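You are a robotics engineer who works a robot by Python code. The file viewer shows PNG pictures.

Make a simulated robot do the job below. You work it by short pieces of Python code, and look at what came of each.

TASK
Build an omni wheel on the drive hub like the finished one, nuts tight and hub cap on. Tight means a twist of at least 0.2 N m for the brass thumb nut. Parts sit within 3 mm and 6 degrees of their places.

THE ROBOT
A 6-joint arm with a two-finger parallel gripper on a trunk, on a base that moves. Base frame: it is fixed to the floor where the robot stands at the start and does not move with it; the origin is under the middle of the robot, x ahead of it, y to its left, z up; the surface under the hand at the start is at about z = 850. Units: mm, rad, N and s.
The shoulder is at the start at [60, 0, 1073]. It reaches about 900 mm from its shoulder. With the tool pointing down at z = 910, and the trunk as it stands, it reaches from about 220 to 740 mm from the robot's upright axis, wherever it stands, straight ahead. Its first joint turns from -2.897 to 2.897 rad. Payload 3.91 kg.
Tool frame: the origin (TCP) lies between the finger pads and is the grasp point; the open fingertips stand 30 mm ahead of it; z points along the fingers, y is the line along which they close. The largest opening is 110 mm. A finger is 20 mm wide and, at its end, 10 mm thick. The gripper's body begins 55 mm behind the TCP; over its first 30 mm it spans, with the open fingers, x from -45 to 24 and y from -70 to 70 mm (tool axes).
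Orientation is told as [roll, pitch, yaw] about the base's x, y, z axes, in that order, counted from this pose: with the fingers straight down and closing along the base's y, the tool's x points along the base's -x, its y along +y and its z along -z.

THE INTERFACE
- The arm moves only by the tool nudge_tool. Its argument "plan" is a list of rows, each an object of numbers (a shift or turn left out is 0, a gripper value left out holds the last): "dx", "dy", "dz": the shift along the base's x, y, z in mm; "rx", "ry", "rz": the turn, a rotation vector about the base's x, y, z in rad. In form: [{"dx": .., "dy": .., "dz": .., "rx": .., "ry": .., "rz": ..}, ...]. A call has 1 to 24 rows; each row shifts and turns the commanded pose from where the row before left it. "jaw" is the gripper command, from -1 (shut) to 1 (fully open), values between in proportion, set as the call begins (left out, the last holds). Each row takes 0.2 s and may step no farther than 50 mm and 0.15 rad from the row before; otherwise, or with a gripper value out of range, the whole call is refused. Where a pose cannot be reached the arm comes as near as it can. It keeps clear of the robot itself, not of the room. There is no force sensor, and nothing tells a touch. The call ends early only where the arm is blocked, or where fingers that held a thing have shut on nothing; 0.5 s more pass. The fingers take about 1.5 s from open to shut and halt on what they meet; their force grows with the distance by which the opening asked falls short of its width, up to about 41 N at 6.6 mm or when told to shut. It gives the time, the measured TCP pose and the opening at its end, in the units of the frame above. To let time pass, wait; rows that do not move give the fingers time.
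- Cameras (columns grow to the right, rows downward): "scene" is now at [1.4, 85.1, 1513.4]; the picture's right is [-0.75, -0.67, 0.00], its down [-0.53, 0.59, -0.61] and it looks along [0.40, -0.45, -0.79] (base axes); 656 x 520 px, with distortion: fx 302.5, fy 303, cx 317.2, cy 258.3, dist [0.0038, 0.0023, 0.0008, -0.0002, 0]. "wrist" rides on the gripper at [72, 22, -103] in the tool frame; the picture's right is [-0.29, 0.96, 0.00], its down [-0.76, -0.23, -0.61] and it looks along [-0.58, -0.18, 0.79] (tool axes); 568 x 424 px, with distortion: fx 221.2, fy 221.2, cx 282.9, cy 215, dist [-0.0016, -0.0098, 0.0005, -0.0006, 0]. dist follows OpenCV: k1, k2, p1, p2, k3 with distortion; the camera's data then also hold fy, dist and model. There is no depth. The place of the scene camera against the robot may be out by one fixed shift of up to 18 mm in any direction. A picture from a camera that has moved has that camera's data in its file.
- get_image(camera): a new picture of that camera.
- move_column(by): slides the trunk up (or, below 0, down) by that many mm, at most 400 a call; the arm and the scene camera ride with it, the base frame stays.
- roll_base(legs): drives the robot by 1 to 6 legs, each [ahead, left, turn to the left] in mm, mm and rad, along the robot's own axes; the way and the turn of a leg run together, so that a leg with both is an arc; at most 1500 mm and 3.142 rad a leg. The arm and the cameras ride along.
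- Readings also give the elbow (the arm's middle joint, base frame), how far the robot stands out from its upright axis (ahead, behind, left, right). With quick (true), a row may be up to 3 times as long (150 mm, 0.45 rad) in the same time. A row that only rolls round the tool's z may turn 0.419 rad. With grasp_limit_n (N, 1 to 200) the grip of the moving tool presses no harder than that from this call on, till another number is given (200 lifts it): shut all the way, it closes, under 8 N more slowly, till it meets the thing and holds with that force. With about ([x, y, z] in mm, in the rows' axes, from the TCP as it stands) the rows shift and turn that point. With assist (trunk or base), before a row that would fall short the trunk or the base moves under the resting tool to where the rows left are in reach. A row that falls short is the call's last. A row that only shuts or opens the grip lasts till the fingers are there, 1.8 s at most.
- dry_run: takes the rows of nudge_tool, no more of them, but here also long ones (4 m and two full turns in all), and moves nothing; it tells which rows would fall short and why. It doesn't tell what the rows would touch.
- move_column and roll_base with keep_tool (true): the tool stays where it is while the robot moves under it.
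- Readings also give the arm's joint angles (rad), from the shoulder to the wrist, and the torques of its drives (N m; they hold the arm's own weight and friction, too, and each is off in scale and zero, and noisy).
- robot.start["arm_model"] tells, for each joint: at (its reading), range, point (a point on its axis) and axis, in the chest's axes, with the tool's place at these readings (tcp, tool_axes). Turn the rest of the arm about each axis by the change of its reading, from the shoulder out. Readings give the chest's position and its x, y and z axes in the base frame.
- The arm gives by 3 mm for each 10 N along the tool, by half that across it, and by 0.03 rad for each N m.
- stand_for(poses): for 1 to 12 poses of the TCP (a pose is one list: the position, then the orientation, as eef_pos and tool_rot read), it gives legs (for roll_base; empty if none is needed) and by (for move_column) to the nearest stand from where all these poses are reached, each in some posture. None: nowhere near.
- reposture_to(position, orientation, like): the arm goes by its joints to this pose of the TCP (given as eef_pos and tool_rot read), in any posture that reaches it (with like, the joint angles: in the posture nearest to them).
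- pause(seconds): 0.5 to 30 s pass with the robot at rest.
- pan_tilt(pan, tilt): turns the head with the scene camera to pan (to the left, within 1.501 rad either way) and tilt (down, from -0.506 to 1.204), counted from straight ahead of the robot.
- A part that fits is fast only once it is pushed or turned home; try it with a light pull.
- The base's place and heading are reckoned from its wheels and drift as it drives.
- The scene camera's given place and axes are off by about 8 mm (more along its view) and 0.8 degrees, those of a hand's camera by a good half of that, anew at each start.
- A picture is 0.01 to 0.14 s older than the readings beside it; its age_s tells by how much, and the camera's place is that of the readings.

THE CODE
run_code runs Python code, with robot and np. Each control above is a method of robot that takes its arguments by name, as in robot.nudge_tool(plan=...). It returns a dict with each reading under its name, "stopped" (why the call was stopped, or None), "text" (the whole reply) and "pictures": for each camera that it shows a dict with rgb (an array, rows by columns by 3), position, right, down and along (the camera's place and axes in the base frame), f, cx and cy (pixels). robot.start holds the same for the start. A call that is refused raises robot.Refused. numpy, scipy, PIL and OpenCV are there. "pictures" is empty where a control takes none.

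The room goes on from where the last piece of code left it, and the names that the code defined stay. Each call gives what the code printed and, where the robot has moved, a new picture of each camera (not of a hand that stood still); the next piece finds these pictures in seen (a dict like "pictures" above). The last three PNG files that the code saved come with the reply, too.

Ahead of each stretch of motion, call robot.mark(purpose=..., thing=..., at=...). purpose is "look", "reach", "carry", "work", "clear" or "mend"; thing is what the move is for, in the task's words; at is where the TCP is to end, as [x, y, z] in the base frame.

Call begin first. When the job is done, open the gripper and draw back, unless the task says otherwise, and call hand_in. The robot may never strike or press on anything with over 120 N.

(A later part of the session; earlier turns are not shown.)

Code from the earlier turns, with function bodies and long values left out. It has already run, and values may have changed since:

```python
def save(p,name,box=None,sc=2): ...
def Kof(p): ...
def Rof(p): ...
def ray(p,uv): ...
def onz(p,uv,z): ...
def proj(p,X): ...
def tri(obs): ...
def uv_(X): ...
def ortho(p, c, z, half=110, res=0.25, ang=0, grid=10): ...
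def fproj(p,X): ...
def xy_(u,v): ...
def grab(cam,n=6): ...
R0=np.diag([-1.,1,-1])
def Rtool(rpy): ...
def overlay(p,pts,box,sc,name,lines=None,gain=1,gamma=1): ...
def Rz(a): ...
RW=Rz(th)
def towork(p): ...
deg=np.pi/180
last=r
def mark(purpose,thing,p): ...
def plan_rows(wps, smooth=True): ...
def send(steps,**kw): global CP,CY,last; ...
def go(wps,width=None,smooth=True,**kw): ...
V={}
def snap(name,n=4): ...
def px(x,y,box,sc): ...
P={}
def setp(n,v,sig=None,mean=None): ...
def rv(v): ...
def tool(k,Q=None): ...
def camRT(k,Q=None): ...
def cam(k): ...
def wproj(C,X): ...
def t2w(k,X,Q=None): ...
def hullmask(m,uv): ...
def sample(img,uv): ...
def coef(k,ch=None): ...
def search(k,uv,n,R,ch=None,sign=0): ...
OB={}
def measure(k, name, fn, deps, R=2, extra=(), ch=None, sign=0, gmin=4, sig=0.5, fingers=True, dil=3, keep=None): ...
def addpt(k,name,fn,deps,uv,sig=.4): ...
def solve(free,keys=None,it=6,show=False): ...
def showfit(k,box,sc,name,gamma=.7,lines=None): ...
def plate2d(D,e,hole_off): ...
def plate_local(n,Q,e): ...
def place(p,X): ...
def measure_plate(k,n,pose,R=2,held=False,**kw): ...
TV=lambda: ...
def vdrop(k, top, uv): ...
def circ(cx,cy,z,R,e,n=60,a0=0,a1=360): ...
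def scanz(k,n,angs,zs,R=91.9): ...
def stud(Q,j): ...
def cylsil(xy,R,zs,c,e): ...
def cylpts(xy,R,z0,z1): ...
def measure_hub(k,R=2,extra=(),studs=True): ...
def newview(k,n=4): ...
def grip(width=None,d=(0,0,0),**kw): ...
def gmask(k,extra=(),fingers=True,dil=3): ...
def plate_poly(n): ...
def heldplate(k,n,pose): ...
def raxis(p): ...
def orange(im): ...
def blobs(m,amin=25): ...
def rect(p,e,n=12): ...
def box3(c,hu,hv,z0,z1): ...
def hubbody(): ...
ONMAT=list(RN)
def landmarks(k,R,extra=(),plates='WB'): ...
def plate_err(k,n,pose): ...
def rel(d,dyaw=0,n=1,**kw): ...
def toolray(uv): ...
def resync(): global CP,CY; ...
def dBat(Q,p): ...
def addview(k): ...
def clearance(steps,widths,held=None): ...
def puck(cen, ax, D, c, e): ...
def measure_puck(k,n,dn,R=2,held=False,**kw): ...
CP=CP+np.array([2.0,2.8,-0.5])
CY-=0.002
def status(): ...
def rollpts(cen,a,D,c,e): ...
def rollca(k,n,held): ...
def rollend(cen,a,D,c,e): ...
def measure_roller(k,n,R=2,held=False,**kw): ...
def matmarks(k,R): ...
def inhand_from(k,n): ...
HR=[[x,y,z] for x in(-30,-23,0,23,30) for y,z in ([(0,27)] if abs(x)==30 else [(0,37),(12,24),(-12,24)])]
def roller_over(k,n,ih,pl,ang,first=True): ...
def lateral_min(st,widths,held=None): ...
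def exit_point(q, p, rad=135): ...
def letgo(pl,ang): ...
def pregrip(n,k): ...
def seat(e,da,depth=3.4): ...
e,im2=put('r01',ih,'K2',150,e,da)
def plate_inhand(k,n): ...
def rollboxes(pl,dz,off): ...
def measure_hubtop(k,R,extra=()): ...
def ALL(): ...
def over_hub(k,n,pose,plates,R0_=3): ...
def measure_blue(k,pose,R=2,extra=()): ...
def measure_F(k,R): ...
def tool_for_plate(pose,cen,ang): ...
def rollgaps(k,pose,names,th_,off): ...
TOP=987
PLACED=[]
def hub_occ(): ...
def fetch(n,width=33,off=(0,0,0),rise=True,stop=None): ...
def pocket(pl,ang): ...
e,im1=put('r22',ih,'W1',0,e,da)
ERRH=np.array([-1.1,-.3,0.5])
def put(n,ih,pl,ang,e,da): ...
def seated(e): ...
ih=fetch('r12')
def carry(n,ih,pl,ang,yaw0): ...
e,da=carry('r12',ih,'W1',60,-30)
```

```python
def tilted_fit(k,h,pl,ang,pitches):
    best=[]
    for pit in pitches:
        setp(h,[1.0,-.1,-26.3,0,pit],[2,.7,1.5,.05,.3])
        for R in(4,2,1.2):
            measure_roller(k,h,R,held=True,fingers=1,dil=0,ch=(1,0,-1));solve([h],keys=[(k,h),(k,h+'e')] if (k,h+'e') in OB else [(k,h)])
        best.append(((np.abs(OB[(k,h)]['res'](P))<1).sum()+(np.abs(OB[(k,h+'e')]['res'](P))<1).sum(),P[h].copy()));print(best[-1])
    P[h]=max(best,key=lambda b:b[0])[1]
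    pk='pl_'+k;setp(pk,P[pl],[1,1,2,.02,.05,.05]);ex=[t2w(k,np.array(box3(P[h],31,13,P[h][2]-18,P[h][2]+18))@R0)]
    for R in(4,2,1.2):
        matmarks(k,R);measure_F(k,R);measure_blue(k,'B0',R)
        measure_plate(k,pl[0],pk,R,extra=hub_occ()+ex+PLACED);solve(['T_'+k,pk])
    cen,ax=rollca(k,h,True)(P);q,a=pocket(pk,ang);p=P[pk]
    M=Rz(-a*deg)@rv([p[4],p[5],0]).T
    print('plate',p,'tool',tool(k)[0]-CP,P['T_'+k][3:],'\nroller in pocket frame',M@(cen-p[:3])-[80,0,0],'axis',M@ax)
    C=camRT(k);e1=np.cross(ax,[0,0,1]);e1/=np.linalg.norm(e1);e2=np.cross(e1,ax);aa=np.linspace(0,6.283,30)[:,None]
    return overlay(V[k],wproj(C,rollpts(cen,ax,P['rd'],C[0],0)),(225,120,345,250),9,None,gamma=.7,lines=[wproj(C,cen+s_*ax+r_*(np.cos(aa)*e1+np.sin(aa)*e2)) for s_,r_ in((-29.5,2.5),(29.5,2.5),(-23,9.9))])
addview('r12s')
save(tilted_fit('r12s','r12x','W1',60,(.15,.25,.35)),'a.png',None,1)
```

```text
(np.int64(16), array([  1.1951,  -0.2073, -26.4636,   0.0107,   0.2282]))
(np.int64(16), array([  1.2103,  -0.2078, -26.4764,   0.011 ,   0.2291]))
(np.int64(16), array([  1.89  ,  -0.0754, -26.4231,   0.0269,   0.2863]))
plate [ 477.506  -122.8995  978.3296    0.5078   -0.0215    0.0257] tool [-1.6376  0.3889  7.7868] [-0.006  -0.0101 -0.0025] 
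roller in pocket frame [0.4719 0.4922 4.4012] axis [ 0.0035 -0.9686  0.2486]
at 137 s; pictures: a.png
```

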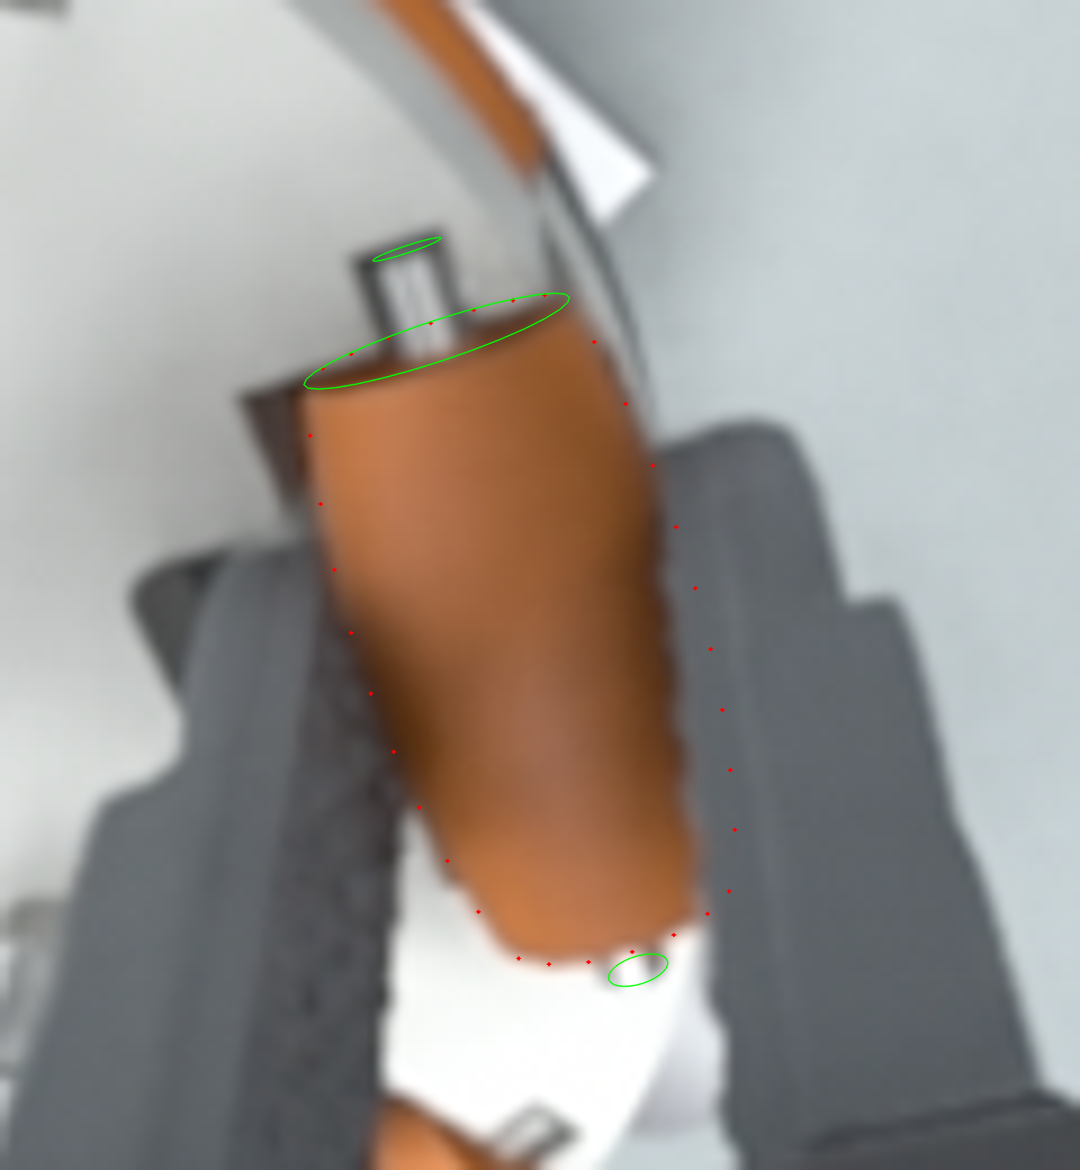

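```python
t=np.array([np.cos(149*deg),np.sin(149*deg),0])
mark('mend','roller',CP+[0,0,2])
send(np.array([[0,0,4.5,0],[*(t[:2]*1.3),2.5,0]]))
k=newview('r12u')
save(tilted_fit(k,'r12x','W1',60,(.1,.25)),'a.png',None,1)
```

```text
t 137.2 cmd [ 517.8  -52.3 1005.8] -30.72 meas-cmd [-1.2 -0.5  2. ] rp [-0.004, -0.004] dyaw -0.09 w 23.7 q7 0.77 tq [0.51, -20.59, 0.09, -7.85, 0.25, -0.1, -0.12]
(np.int64(16), array([  1.0996,  -0.158 , -26.3456,   0.0106,   0.2241]))
(np.int64(16), array([  1.1235,  -0.1657, -26.3838,   0.0107,   0.225 ]))
plate [ 476.6786 -123.0972  976.8488    0.5023   -0.0032    0.001 ] tool [-0.9771 -0.6562  2.1107] [-0.0061 -0.0005 -0.0042] 
roller in pocket frame [0.5063 0.8048 5.0287] axis [ 0.0152 -0.9743  0.2249]
at 137 s; pictures: scene, wrist, a.png
```

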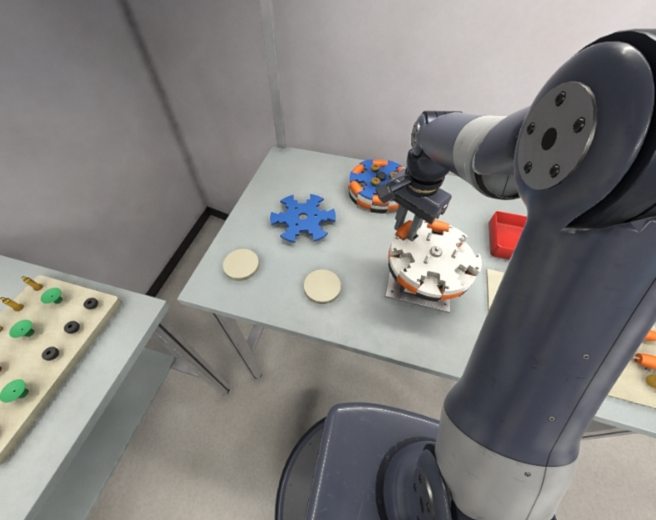

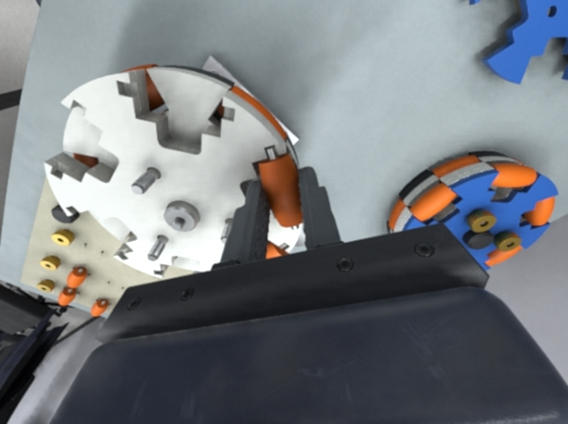

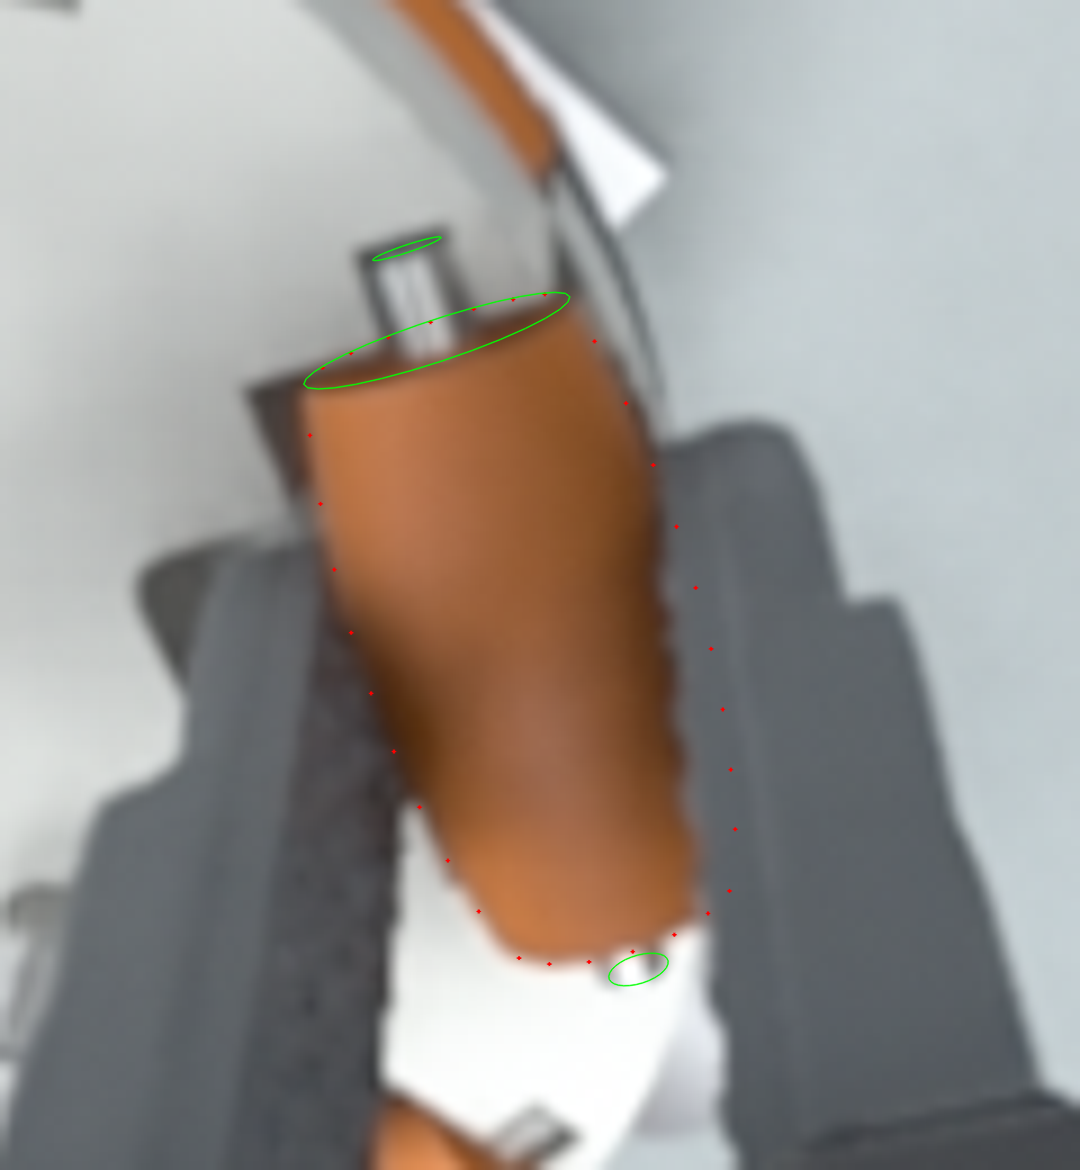

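```python
rad=np.array([np.cos(59*deg),np.sin(59*deg),0])
send(np.array([[*(t[:2]*1.0-rad[:2]*.4),0,0],[0,0,-2,0],[0,0,-2.5,0]]),grasp_limit_n=8)
k=newview('r12v')
save(tilted_fit(k,'r12x','W1',60,(.05,.2)),'a.png',None,1)
```

```text
t 138.4 cmd [ 516.8  -52.1 1001.3] -30.72 meas-cmd [ 0.4 -1.3  0.9] rp [0.0, 0.0] dyaw 0.25 w 24.8 q7 0.757 tq [0.29, -19.34, 0.09, -7.0, -0.21, -0.03, -0.04]
(np.int64(14), array([  0.8926,  -0.377 , -26.3019,   0.0046,   0.1637]))
(np.int64(12), array([  0.8796,  -0.3882, -26.3407,   0.0047,   0.1676]))
plate [ 476.8341 -123.1249  976.8374    0.5053   -0.0033    0.0019] tool [-0.2187 -0.4166  2.165 ] [-0.0027  0.0018  0.0047] 
roller in pocket frame [0.4969 1.4808 0.6809] axis [ 0.0148 -0.9865  0.1629]
at 138 s; pictures: scene, wrist, a.png
```

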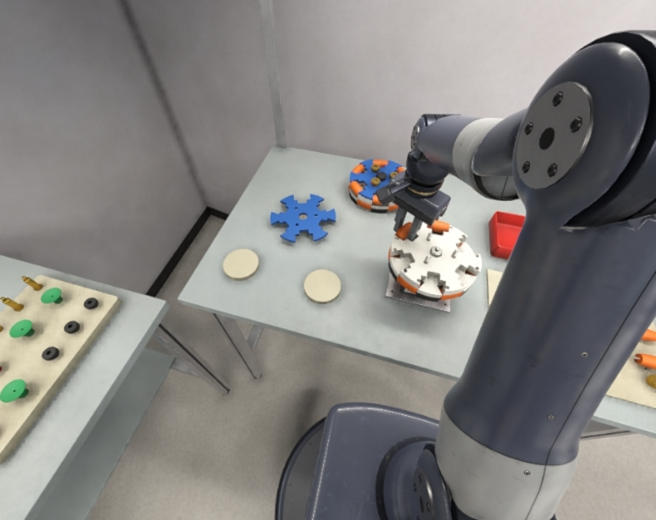

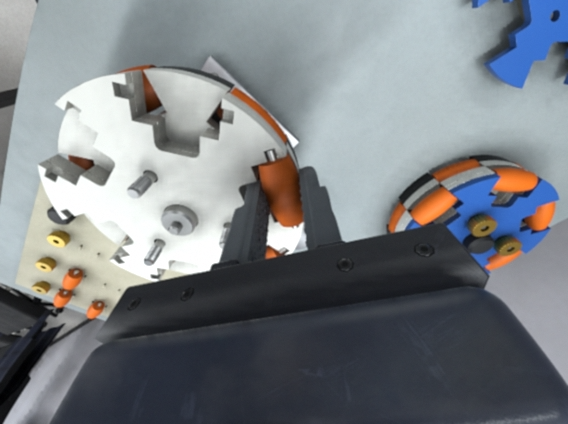

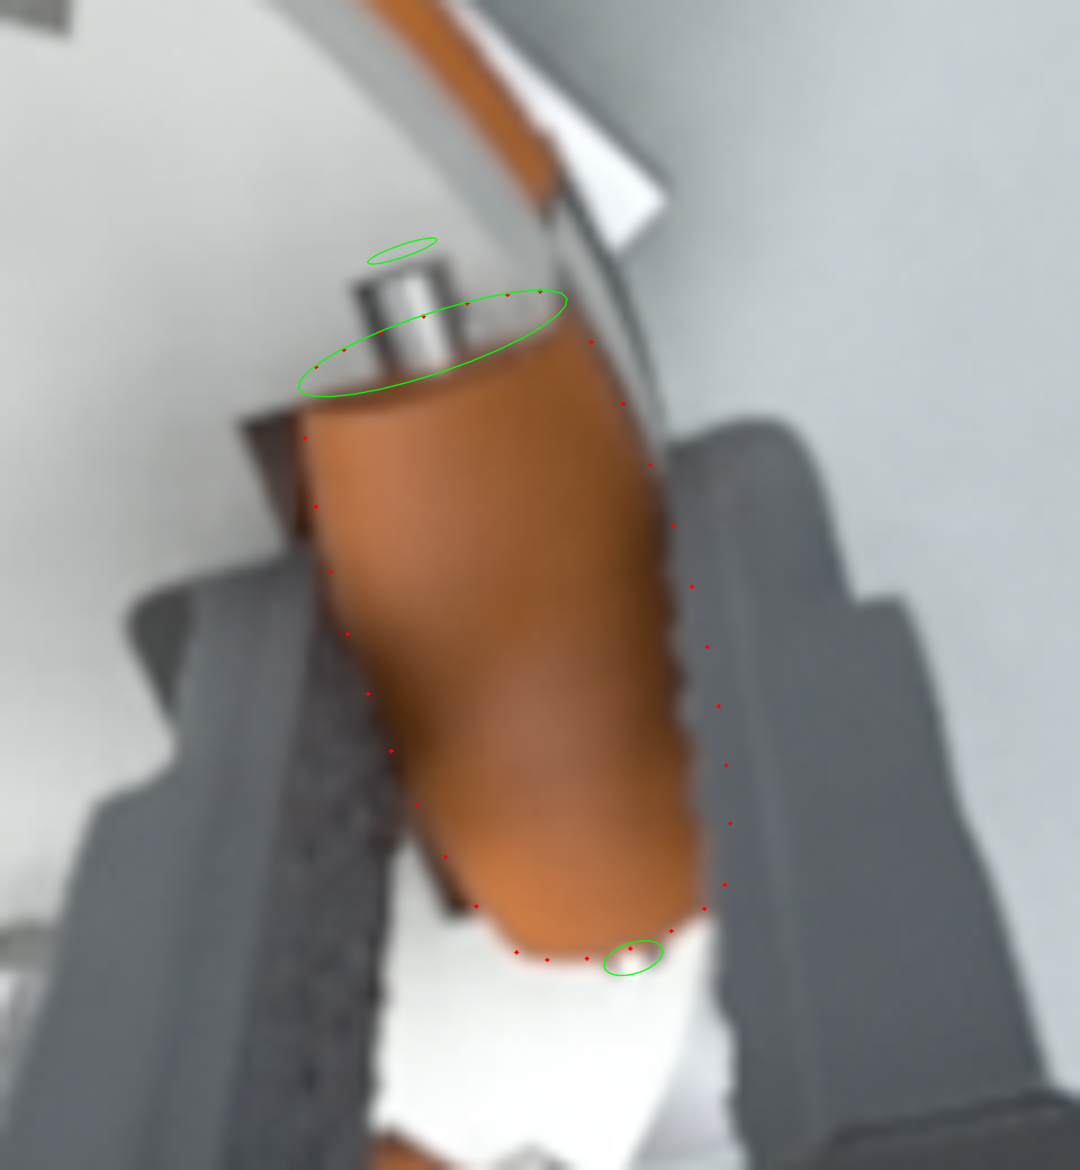

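```python
send(np.array([[*(-t[:2]*.3-rad[:2]*.4),-1.8,0],[*(-t[:2]*.6),-1.8,0]]))
k=newview('r12w')
save(tilted_fit(k,'r12x','W1',60,(0,.06)),'a.png',None,1)
```

```text
t 139.3 cmd [517.3 -52.9 997.7] -30.72 meas-cmd [-0.4  1.5  2.6] rp [0.0, 0.002] dyaw 0.25 w 24.9 q7 0.757 tq [1.06, -19.07, 0.12, -7.11, -0.2, -0.01, -0.14]
(np.int64(14), array([  0.5707,  -0.451 , -26.3407,  -0.0067,   0.0831]))
(np.int64(14), array([  0.5763,  -0.4521, -26.3488,  -0.0067,   0.0833]))
plate [ 476.872  -123.0933  976.8072    0.5077   -0.0038    0.0023] tool [-1.1595 -0.0872  2.2438] [-0.0028  0.0024  0.0039] 
roller in pocket frame [-0.2221  1.7216 -2.805 ] axis [ 0.0005 -0.9966  0.0824]
at 139 s; pictures: scene, wrist, a.png
```

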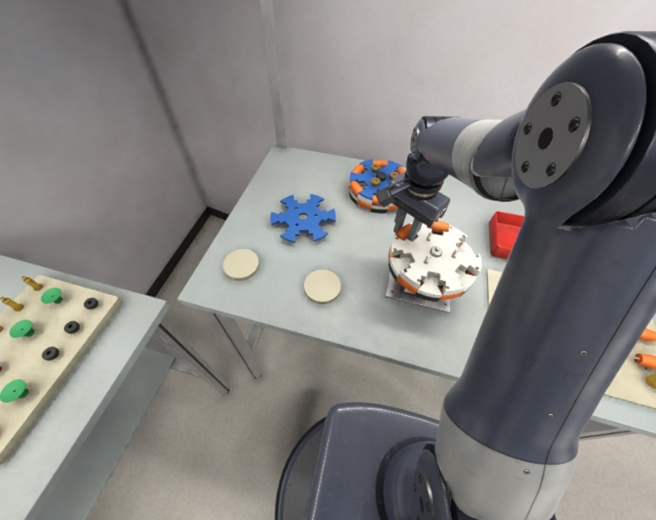

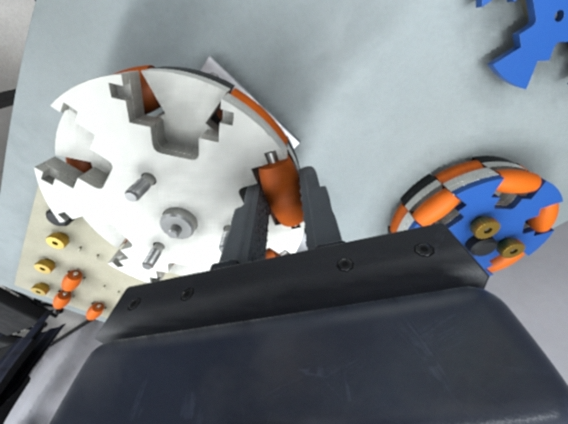

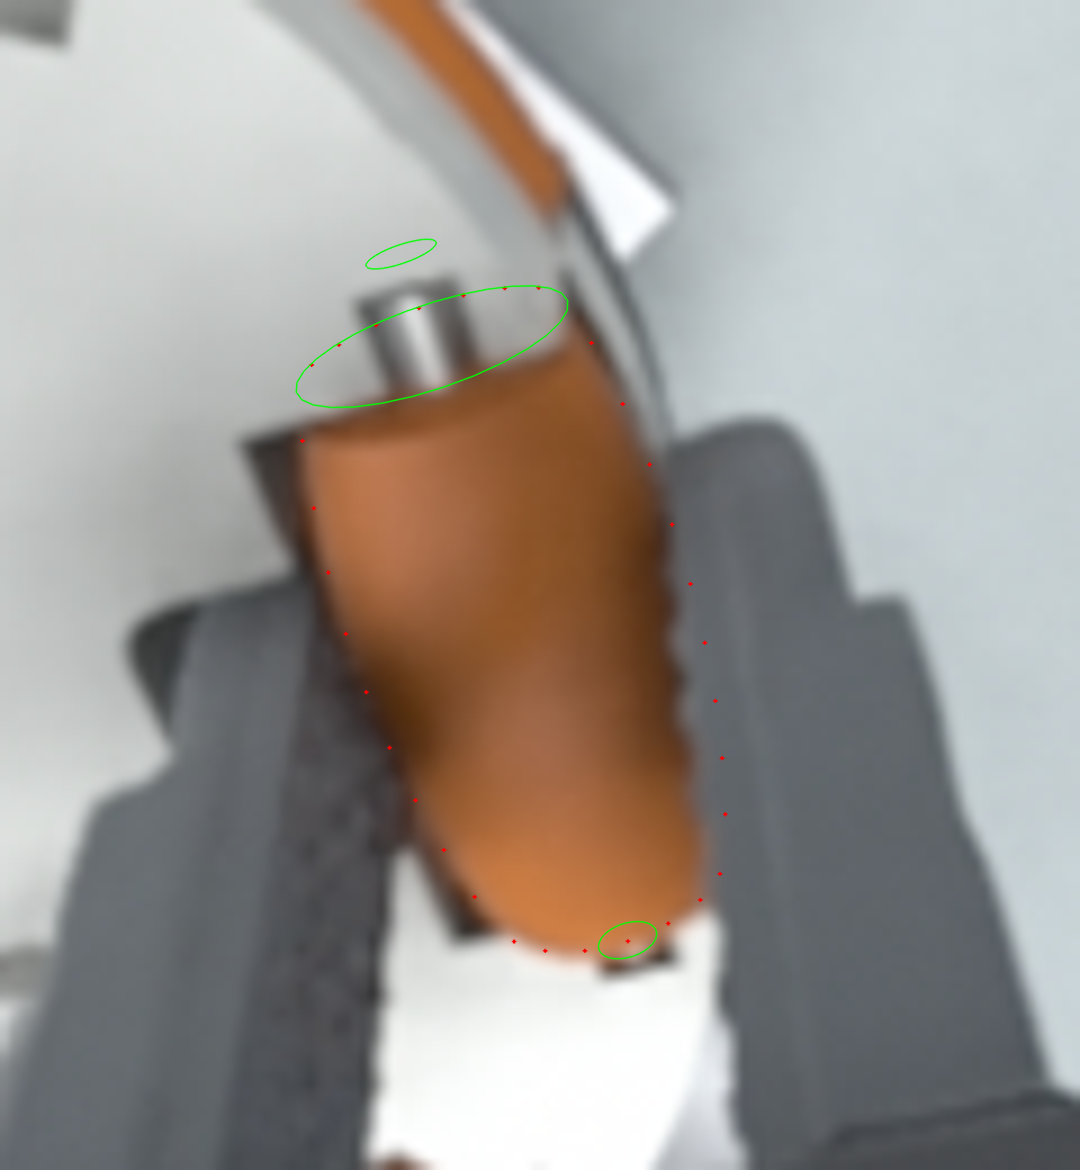

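```python
for kk in [kk for kk in OB if kk[1] in('r12x','r12xe') or kk==('r12s','r12h') or kk==('r12s','r12he')]: OB.pop(kk)
P.pop('r12x')
setp('r12yh',[2,-.3,-26,0,0],[2,.7,1.5,.05,.2])
e,da=roller_over('r12w','r12y',ih,'W1',60,False)
save(np.hstack([showfit(kk,(225,120,345,250),5,None) for kk in('r12o','r12w','r22s')]),'a.png',None,1)
```

```text
r12w inhand [  1.676  -0.62  -26.178  -0.018   0.003] plate [ 476.873 -123.037  977.09     0.508] 
  roller-pocket [-0.78 -0.14 -3.24] radial/axial [-0.52  0.6 ] ang -0.59 pitch 0.15 true-cmd [-1.21 -0.15  2.28] [-0.0027  0.0023  0.0039] n 9 129 res [0.19, 0.11]
at 139 s; pictures: a.png
```

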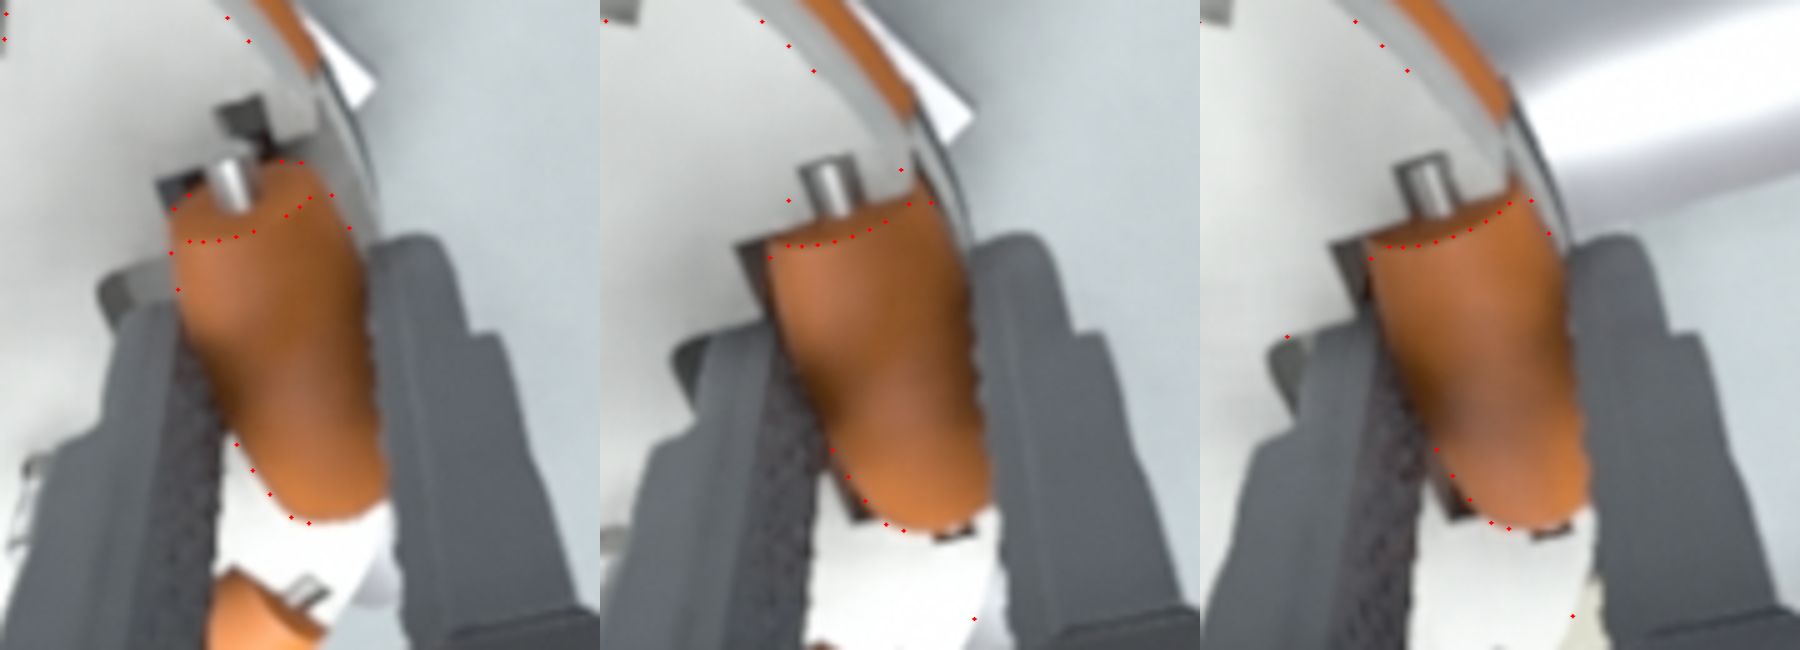

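```python
def letgo(pl,ang,w=33):
    mark('clear','roller',CP+[0,0,40]);grip(w,grasp_limit_n=20)
    q,a=pocket(pl,ang);PLACED.append(np.array(box3((0,0),12,23,-10,9))@Rz(a*deg).T+q)
def put(n,ih,pl,ang,e,da):
    assert np.abs(e[:2]).max()<3.8 and abs(da)<2.5 and 10<e[2]<16
    send(np.array([[-e[0],-e[1],-(e[2]-11)*.5,-da*deg*.7],[0,0,-(e[2]-11)*.5,0],[0,0,-4,0]]))
    k=newview(n+'m');e,da=roller_over(k,n,ih,pl,ang,False)
    assert e[2]<8.6 and abs(P[n+'h'][4])<.035 and np.abs(e[:2]).max()<2
    dz=-(e[2]+3.2)
    send(np.array([[-e[0]*.8,-e[1]*.8,dz*.3,-da*deg*.5],[0,0,dz*.4,0],[0,0,dz*.3,0]]))
    k=newview(n+'s');e,da=roller_over(k,n,ih,pl,ang,False)
    t=np.array([-np.sin(ang*deg),np.cos(ang*deg),0]);ax=e@t
    if seated(e) and abs(ax)>.75:
        rel(-ax*t);k=newview(n+'t');e,da=roller_over(k,n,ih,pl,ang,False)
    return e,showfit(k,(225,120,345,250),5,None)
letgo('W1',60)
ih=fetch('r02')
e,da=carry('r02',ih,'W1',180,-90)
e,im2=put('r02',ih,'W1',180,e,da)
save(im2,'a.png',None,1);showfit('r02o',(150,0,568,280),3.5,'b.png')
```

```text
t 139.8 cmd [517.3 -52.9 997.7] -30.72 meas-cmd [-1.3 -1.   0.4] rp [-0.002, 0.001] dyaw 0.14 w 32.3 q7 0.756 tq [0.2, -21.85, 0.2, -8.23, -0.07, -0.11, -0.03]
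t 144.7 cmd [ 409.3 -498.5  890.5] -90.5 meas-cmd [0.3 0.6 1.1] rp [0.004, 0.0] dyaw 0.28 w 32.3 q7 0.794 tq [-0.17, -25.16, 0.05, -6.67, -0.03, -0.07, -0.06]
before grip [  0.513  -0.715 -24.319  -0.001   0.008] true-cmd [-1.15  0.68  0.2 ] [ 0.0006 -0.0025  0.0032]
Traceback (most recent call last):
  File "code62", line 18, in <module>
    e,da=carry('r02',ih,'W1',180,-90)
         ~~~~~^^^^^^^^^^^^^^^^^^^^^^^
  File "code56", line 3, in carry
    assert abs(ih[0])<2.2 and abs(ih[1])<2.5 and -27<ih[2]<-24.5
           ^^^^^^^^^^^^^^^^^^^^^^^^^^^^^^^^^^^^^^^^^^^^^^^^^^^^^
AssertionError
at 145 s; pictures: scene, wrist
```

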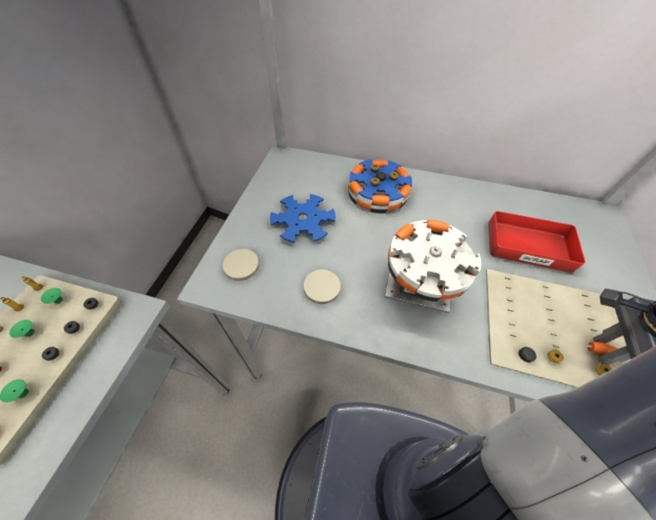

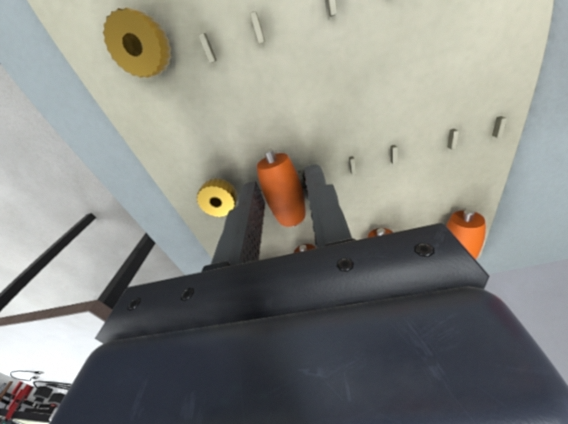

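```python
ERRM=np.array([-1.6,0.3,-0.4])
def fixz(n,ih):
    if not -26.9<ih[2]<-24.7:
        rel((0,0,ih[2]+25.6));ih=pregrip(n,n+'g2')
    return ih
ih=fixz('r02',ih)
e,da=carry('r02',ih,'W1',180,-90)
e,im2=put('r02',ih,'W1',180,e,da)
save(im2,'a.png',None,1);showfit('r02o',(150,0,568,280),3.5,'b.png')
```

```text
t 145.4 cmd [ 409.3 -498.5  891.8] -90.5 meas-cmd [-1.4 -0.3  1.1] rp [0.004, 0.002] dyaw 0.1 w 32.3 q7 0.792 tq [-0.24, -24.09, 0.2, -7.29, 0.04, 0.07, -0.02]
before grip [  0.506  -0.477 -26.555   0.      0.008] true-cmd [-1.39  0.65  1.15] [ 0.0018 -0.0026  0.0021]
t 146.2 cmd [ 409.3 -498.5  891.8] -90.5 meas-cmd [-1.4  0.4  1.4] rp [0.001, -0.004] dyaw 0.1 w 24.2 q7 0.799 tq [-0.08, -23.85, -0.09, -7.4, 0.06, 0.02, -0.09]
t 150.6 cmd [ 397.4 -121.1 1015.2] -90.85 meas-cmd [-2.6 -0.7  0. ] rp [0.002, 0.0] dyaw -0.07 w 24.2 q7 1.693 tq [0.4, -13.55, 0.07, -7.94, 0.07, -0.11, -0.1]
r02o inhand [  0.873  -0.262 -26.563  -0.003   0.002] plate [ 475.807 -123.513  977.117    0.507] 
  roller-pocket [-1.38  0.22 11.96] radial/axial [ 1.38 -0.19] ang -0.18 pitch 0.15 true-cmd [-2.72 -0.01  0.45] [-0.001   0.0003 -0.0011] n 12 101 res [0.06, 0.08]
t 151.5 cmd [ 398.8 -121.3 1010.2] -90.72 meas-cmd [-1.3 -0.3  1.6] rp [0.002, -0.001] dyaw -0.19 w 24.2 q7 1.693 tq [-0.21, -13.36, 0.1, -8.09, -0.01, -0.04, -0.08]
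r02m inhand [  0.815  -0.249 -26.518  -0.004   0.   ] plate [ 476.031 -123.607  977.148    0.508] 
  roller-pocket [0.87 0.57 7.92] radial/axial [-0.86 -0.58] ang -0.25 pitch 0.11 true-cmd [-1.66  0.41  1.35] [-0.0017 -0.0004 -0.0035] n 11 98 res [0.07, 0.09]
t 152.4 cmd [ 398.1 -121.8  999.1] -90.6 meas-cmd [-2.2  1.1  1.2] rp [0.0, -0.003] dyaw 0.32 w 24.2 q7 1.686 tq [0.42, -14.05, 0.08, -8.16, 0.06, -0.1, -0.1]
r02s inhand [  0.819  -0.234 -26.506  -0.004   0.001] plate [ 476.123 -123.22   977.143    0.51 ] 
  roller-pocket [ 0.4   0.3  -3.17] radial/axial [-0.4  -0.31] ang 0.18 pitch 0.2 true-cmd [-1.33  0.82  1.37] [-0.0024  0.001   0.0042] n 10 82 res [0.12, 0.07]
at 152 s; pictures: scene, wrist, a.png, b.png
```

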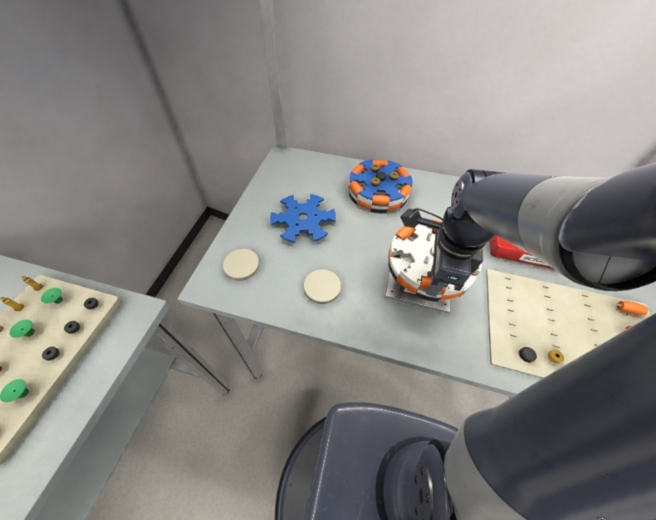

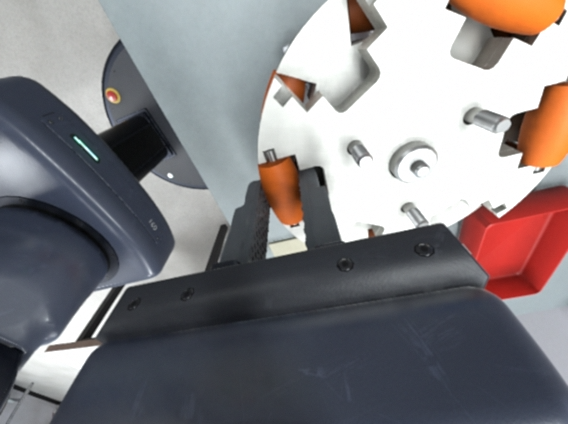

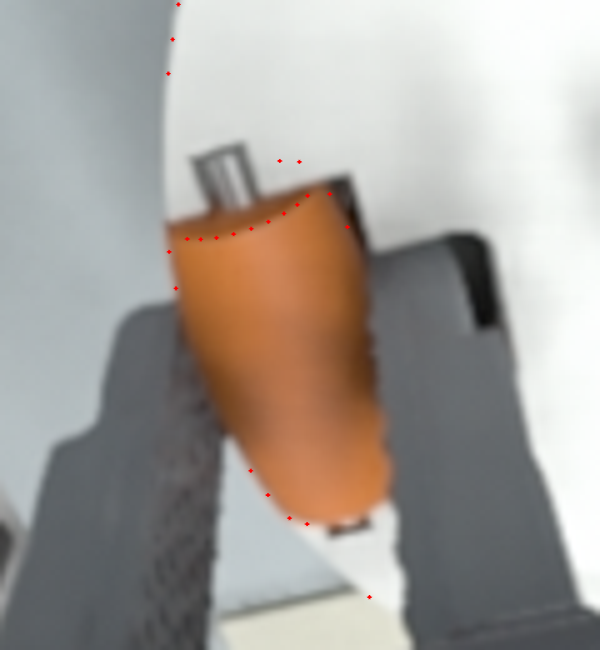

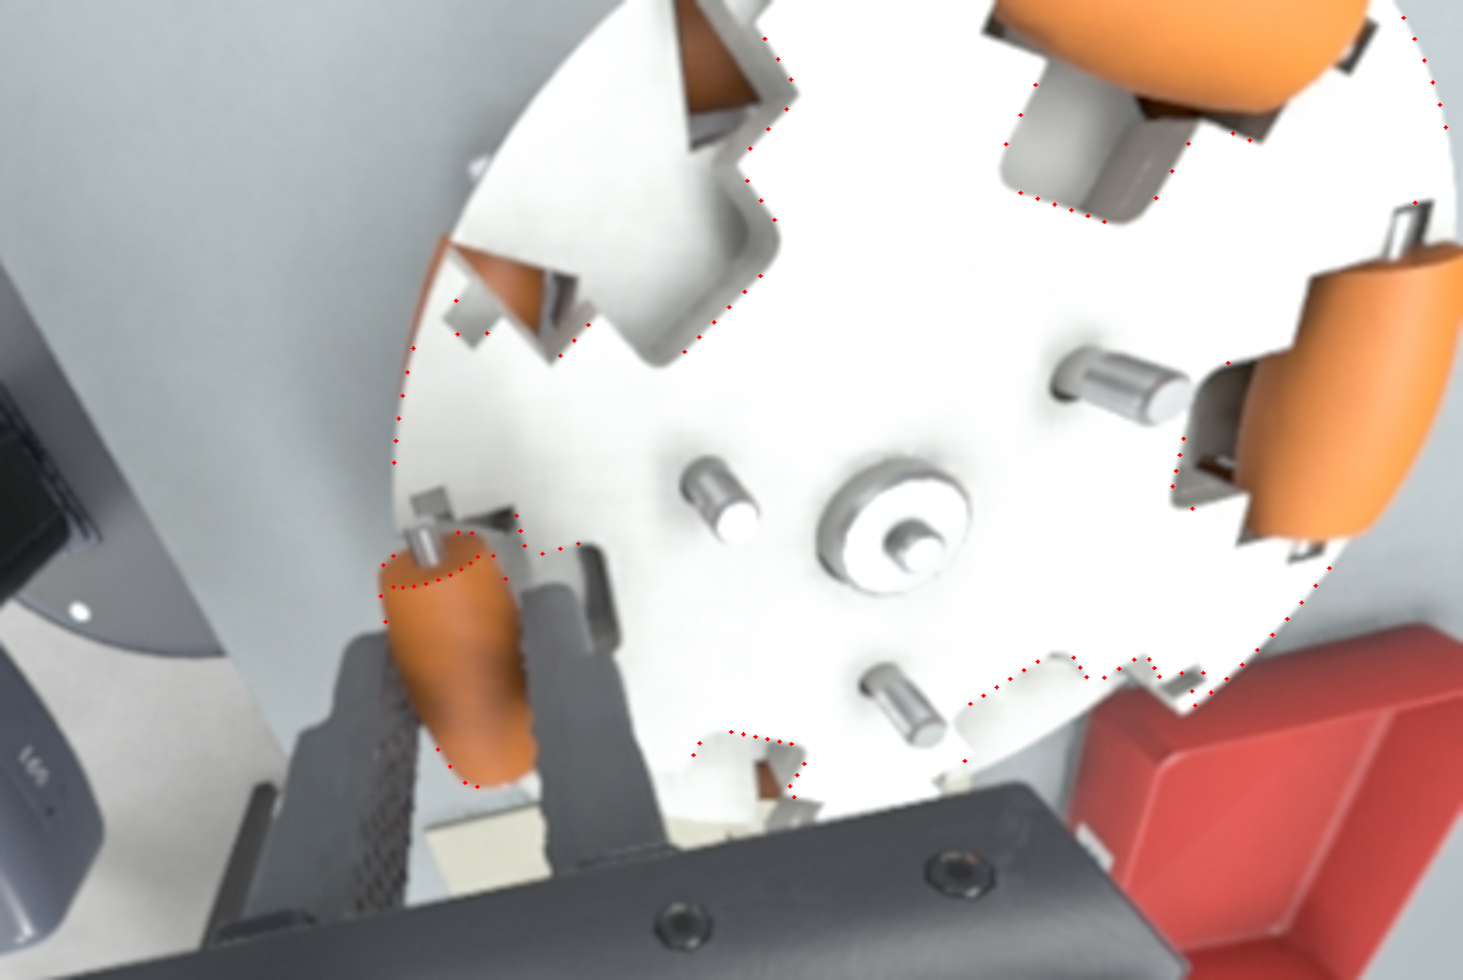

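```python
ERRH=np.array([-1.7,-.2,0.5])
letgo('W1',180)
d=RW@(np.r_[P['r23'][:2],891]-CP);print(robot.dry_run(plan=[{'dz':40},{'dx':d[0],'dy':d[1],'dz':d[2]-40}])['text'])
ih=fixz('r23',fetch('r23'))
e,da=carry('r23',ih,'W1',-60,-150)
e,im1=put('r23',ih,'W1',-60,e,da);save(im1,'a.png',None,1);assert seated(e)
letgo('W1',-60)
ih=fixz('r13',fetch('r13'))
e,da=carry('r13',ih,'W1',-120,-30)
e,im2=put('r13',ih,'W1',-120,e,da)
save(np.hstack([im1,im2]),'a.png',None,1);print(P['r03'],P['n2'])
```

```text
t 153.0 cmd [ 398.1 -121.8  999.1] -90.6 meas-cmd [-2.3  2.5  0.6] rp [-0.002, -0.003] dyaw 0.32 w 33.3 q7 1.688 tq [0.17, -13.65, 0.02, -7.44, 0.0, 0.01, -0.08]
every row is in reach
t 157.9 cmd [ 531.8 -583.9  891. ] -90.5 meas-cmd [ 0.3 -0.4  0.9] rp [-0.002, -0.003] dyaw 0.22 w 33.3 q7 0.841 tq [0.58, -32.54, 0.02, -8.82, 0.04, -0.14, -0.08]
before grip [  1.531  -0.486 -25.587  -0.001   0.001] true-cmd [-0.94  1.66  1.  ] [-0.0025  0.0021  0.002 ]
t 158.6 cmd [ 531.8 -583.9  891. ] -90.5 meas-cmd [ 0.3 -0.   1.1] rp [-0.004, -0.001] dyaw -0.01 w 24.2 q7 0.841 tq [-0.02, -31.45, 0.26, -9.95, 0.01, 0.06, -0.02]
t 163.1 cmd [ 518.3 -192.  1014.2] -150.85 meas-cmd [-1.5  0.2 -0.2] rp [0.001, -0.002] dyaw 0.05 w 24.2 q7 2.557 tq [0.4, -20.29, 0.06, -8.79, 0.01, -0.12, -0.07]
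r23o inhand [  1.355  -0.188 -25.684  -0.     -0.006] plate [ 475.698 -122.637  977.115    0.508] 
  roller-pocket [ 1.26 -0.11 11.99] radial/axial [0.71 1.05] ang 0.07 pitch -0.17 true-cmd [-1.17 -0.09  0.56] [-0.0026  0.0017  0.0005] n 11 92 res [0.1, 0.09]
t 164.0 cmd [ 517.1 -191.9 1009.2] -150.89 meas-cmd [-0.9 -0.1  1. ] rp [0.001, -0.002] dyaw 0.1 w 24.2 q7 2.557 tq [0.09, -20.95, -0.1, -8.52, 0.0, -0.08, -0.04]
r23m inhand [  1.426  -0.217 -25.747   0.     -0.004] plate [ 475.733 -122.595  977.091    0.507] 
  roller-pocket [-0.   -0.27  7.29] radial/axial [ 0.24 -0.13] ang 0.1 pitch -0.03 true-cmd [-1.06 -0.31  0.88] [-0.0027  0.0023  0.0008] n 11 91 res [0.1, 0.09]
t 165.1 cmd [ 517.1 -191.7  998.8] -150.94 meas-cmd [-0.7  1.6  0.8] rp [0.001, -0.002] dyaw 0.15 w 24.2 q7 2.559 tq [-0.44, -20.62, 0.06, -8.15, 0.01, 0.06, -0.02]
r23s inhand [  1.484  -0.288 -25.849  -0.001  -0.003] plate [ 475.415 -122.372  977.138    0.508] 
  roller-pocket [-0.03  0.47 -2.97] radial/axial [-0.43  0.2 ] ang 0.02 pitch -0.03 true-cmd [-1.3   0.43  1.26] [-0.0025  0.001   0.0023] n 9 78 res [0.2, 0.11]
t 165.6 cmd [ 517.1 -191.7  998.8] -150.94 meas-cmd [-0.7  0.6 -0.1] rp [0.001, -0.002] dyaw 0.15 w 33.2 q7 2.559 tq [0.06, -20.03, 0.42, -8.86, -0.04, 0.07, -0.04]
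t 169.7 cmd [ 470.1 -583.6  891. ] -90.5 meas-cmd [-1.2 -0.4  0.2] rp [0.0, -0.002] dyaw 0.22 w 33.2 q7 0.768 tq [0.03, -30.28, 0.04, -8.25, 0.02, -0.01, -0.04]
before grip [  0.443  -0.685 -25.216  -0.003   0.   ] true-cmd [-0.95  0.75  0.73] [-0.0042 -0.0005  0.0057]
t 170.8 cmd [ 470.1 -583.6  891. ] -90.5 meas-cmd [-1.1 -0.5  0.5] rp [-0.002, 0.0] dyaw 0.22 w 24.2 q7 0.77 tq [1.25, -28.46, 0.13, -9.01, 0.03, -0.14, -0.08]
t 174.6 cmd [ 436.6 -191.3 1013.9] -30.85 meas-cmd [-3.6  0.9 -0.2] rp [-0.001, 0.0] dyaw 0.15 w 24.2 q7 0.445 tq [-0.25, -15.38, 0.12, -8.01, -0.05, -0.03, -0.05]
r13o inhand [ -0.256  -0.052 -25.401   0.003  -0.003] plate [ 476.495 -123.24   977.089    0.508] 
  roller-pocket [-2.16  1.43 11.8 ] radial/axial [-0.12 -2.59] ang 0.32 pitch -0.18 true-cmd [-3.1   0.8   0.43] [-0.0005  0.0002  0.0019] n 12 85 res [0.1, 0.06]
t 175.5 cmd [ 438.8 -192.8 1009.1] -31.07 meas-cmd [-3.5 -0.2  0.7] rp [0.001, 0.0] dyaw 0.38 w 24.2 q7 0.44 tq [0.71, -15.88, -0.02, -8.0, 0.04, -0.06, -0.1]
r13m inhand [ -0.18   -0.079 -25.506   0.004  -0.001] plate [ 476.377 -123.242  977.103    0.509] 
  roller-pocket [ 0.27 -0.6   7.21] radial/axial [0.38 0.54] ang 0.39 pitch -0.05 true-cmd [-2.95  0.2   0.76] [ 0.0003 -0.0004  0.0067] n 11 82 res [0.09, 0.07]
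t 176.4 cmd [ 438.6 -192.3  998.7] -31.27 meas-cmd [-2.4  1.4  1.8] rp [0.002, -0.001] dyaw -0.0 w 24.2 q7 0.452 tq [0.22, -15.85, 0.13, -7.24, 0.0, 0.06, -0.01]
r13s inhand [ -0.176  -0.104 -25.573   0.003  -0.002] plate [ 476.7   -123.153  977.192    0.509] 
  roller-pocket [ 0.08  0.53 -2.97] radial/axial [-0.5 -0.2] ang -0.15 pitch -0.04 true-cmd [-2.64  0.97  1.15] [ 0.0002 -0.0014  0.0017] n 8 69 res [0.08, 0.08]
[ 406.7639 -582.7928  866.7277    1.5608   -0.0002] [ 367.0069 -580.1799  869.5547    0.       -0.0003   -0.0003]
at 176 s; pictures: scene, wrist, a.png
```

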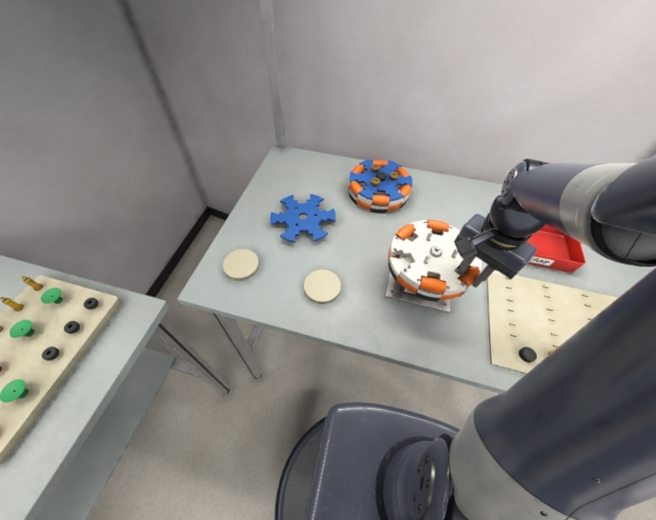

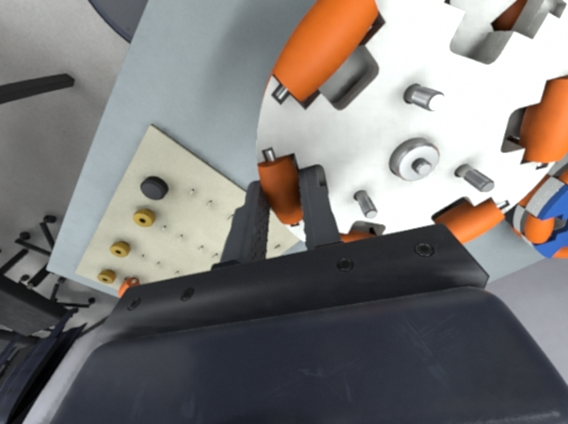

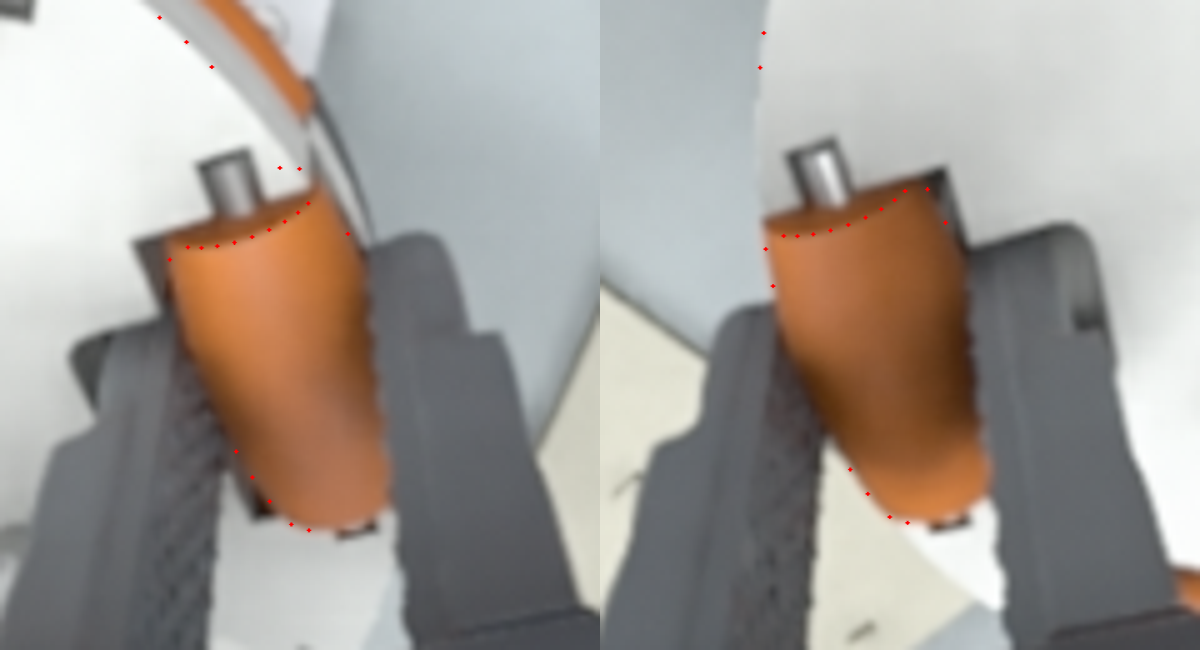

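```python
ERRM=np.array([-1.1,0.9,-0.5])
letgo('W1',-120,31)
ih=fetch('r03',width=31,off=(.5,0,0),stop=905)
d=np.r_[P['r03'][0]+.5,P['r03'][1],P['r03'][2]+25.7]-tool('r03g')[0];print(d);assert np.abs(d[:2]).max()<3
send(np.array([[d[0],d[1],d[2]*.3,0],[0,0,d[2]*.4,0],[0,0,d[2]*.3,0]]))
ih=fixz('r03',pregrip('r03','r03f'))
e,da=carry('r03',ih,'W1',120,30)
e,im2=put('r03',ih,'W1',120,e,da)
save(im2,'a.png',None,1)
```

```text
t 176.9 cmd [ 438.6 -192.3  998.7] -31.27 meas-cmd [-1.4  1.3  1.8] rp [0.002, -0.001] dyaw -0.0 w 31.1 q7 0.454 tq [0.35, -15.36, 0.07, -8.07, 0.03, 0.05, -0.08]
t 181.3 cmd [ 408.4 -583.7  905. ] -90.5 meas-cmd [-2.5  1.2  0.6] rp [0.0, -0.005] dyaw 0.28 w 31.1 q7 0.684 tq [-0.13, -27.79, 0.19, -7.9, -0.01, -0.08, -0.04]
before grip [  0.145   0.917 -39.163  -0.003  -0.006] true-cmd [-2.52  1.22  0.87] [-0.0059 -0.0002  0.0019]
[  1.4223  -0.3812 -13.4611]
t 182.2 cmd [ 409.8 -584.1  891.5] -90.5 meas-cmd [-2.7  0.4  1.1] rp [0.0, -0.005] dyaw 0.28 w 31.1 q7 0.688 tq [0.76, -27.4, 0.14, -8.3, 0.01, -0.11, -0.14]
before grip [  0.693  -0.958 -26.157  -0.003  -0.006] true-cmd [-2.08  2.01  1.31] [-0.0053 -0.0007  0.0023]
t 183.2 cmd [ 409.8 -584.1  891.5] -90.5 meas-cmd [-1.8  0.4  1.5] rp [-0.002, -0.003] dyaw 0.28 w 24.1 q7 0.688 tq [-0.16, -28.51, 0.06, -8.4, -0.05, 0.04, -0.05]
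t 188.9 cmd [ 438.5  -53.4 1014.8] 29.15 meas-cmd [-2.9  0.3  0.4] rp [-0.003, 0.001] dyaw -0.09 w 24.1 q7 -0.239 tq [0.26, -16.09, 0.1, -8.27, 0.03, 0.02, -0.06]
r03o inhand [  0.051  -0.28  -26.146  -0.003  -0.008] plate [ 476.819 -122.528  977.144    0.508] 
  roller-pocket [-2.05 -0.88 11.88] radial/axial [0.22 2.22] ang -0.2 pitch -0.55 true-cmd [-2.78  0.13  0.37] [-0.003   0.0005 -0.0008] n 12 65 res [0.09, 0.11]
t 189.8 cmd [ 440.5  -52.5 1009.9] 29.3 meas-cmd [-2.6  1.2  0.8] rp [-0.002, 0.001] dyaw 0.28 w 24.1 q7 -0.241 tq [-0.14, -17.07, 0.18, -8.0, -0.05, -0.07, 0.0]
r03m inhand [  0.008  -0.312 -26.095  -0.005  -0.009] plate [ 477.128 -122.434  977.131    0.51 ] 
  roller-pocket [-0.34  0.32  6.58] radial/axial [0.45 0.14] ang 0.05 pitch -0.49 true-cmd [-2.96  0.51 -0.11] [-0.0021 -0.0016  0.004 ] n 11 65 res [0.11, 0.1]
t 190.7 cmd [ 440.8  -52.7 1000.1] 29.27 meas-cmd [-1.6  1.6  1.2] rp [-0.002, -0.001] dyaw 0.14 w 24.1 q7 -0.241 tq [-0.01, -16.76, 0.17, -8.18, -0.03, -0.05, -0.02]
r03s inhand [  0.058  -0.338 -26.136  -0.007  -0.008] plate [ 477.432 -121.946  977.144    0.508] 
  roller-pocket [-0.33 -0.15 -1.59] radial/axial [0.03 0.36] ang -0.07 pitch -0.45 true-cmd [-2.82  0.87  1.55] [-0.002  -0.0016  0.0024] n 9 61 res [0.41, 0.09]
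at 191 s; pictures: scene, wrist, a.png
```

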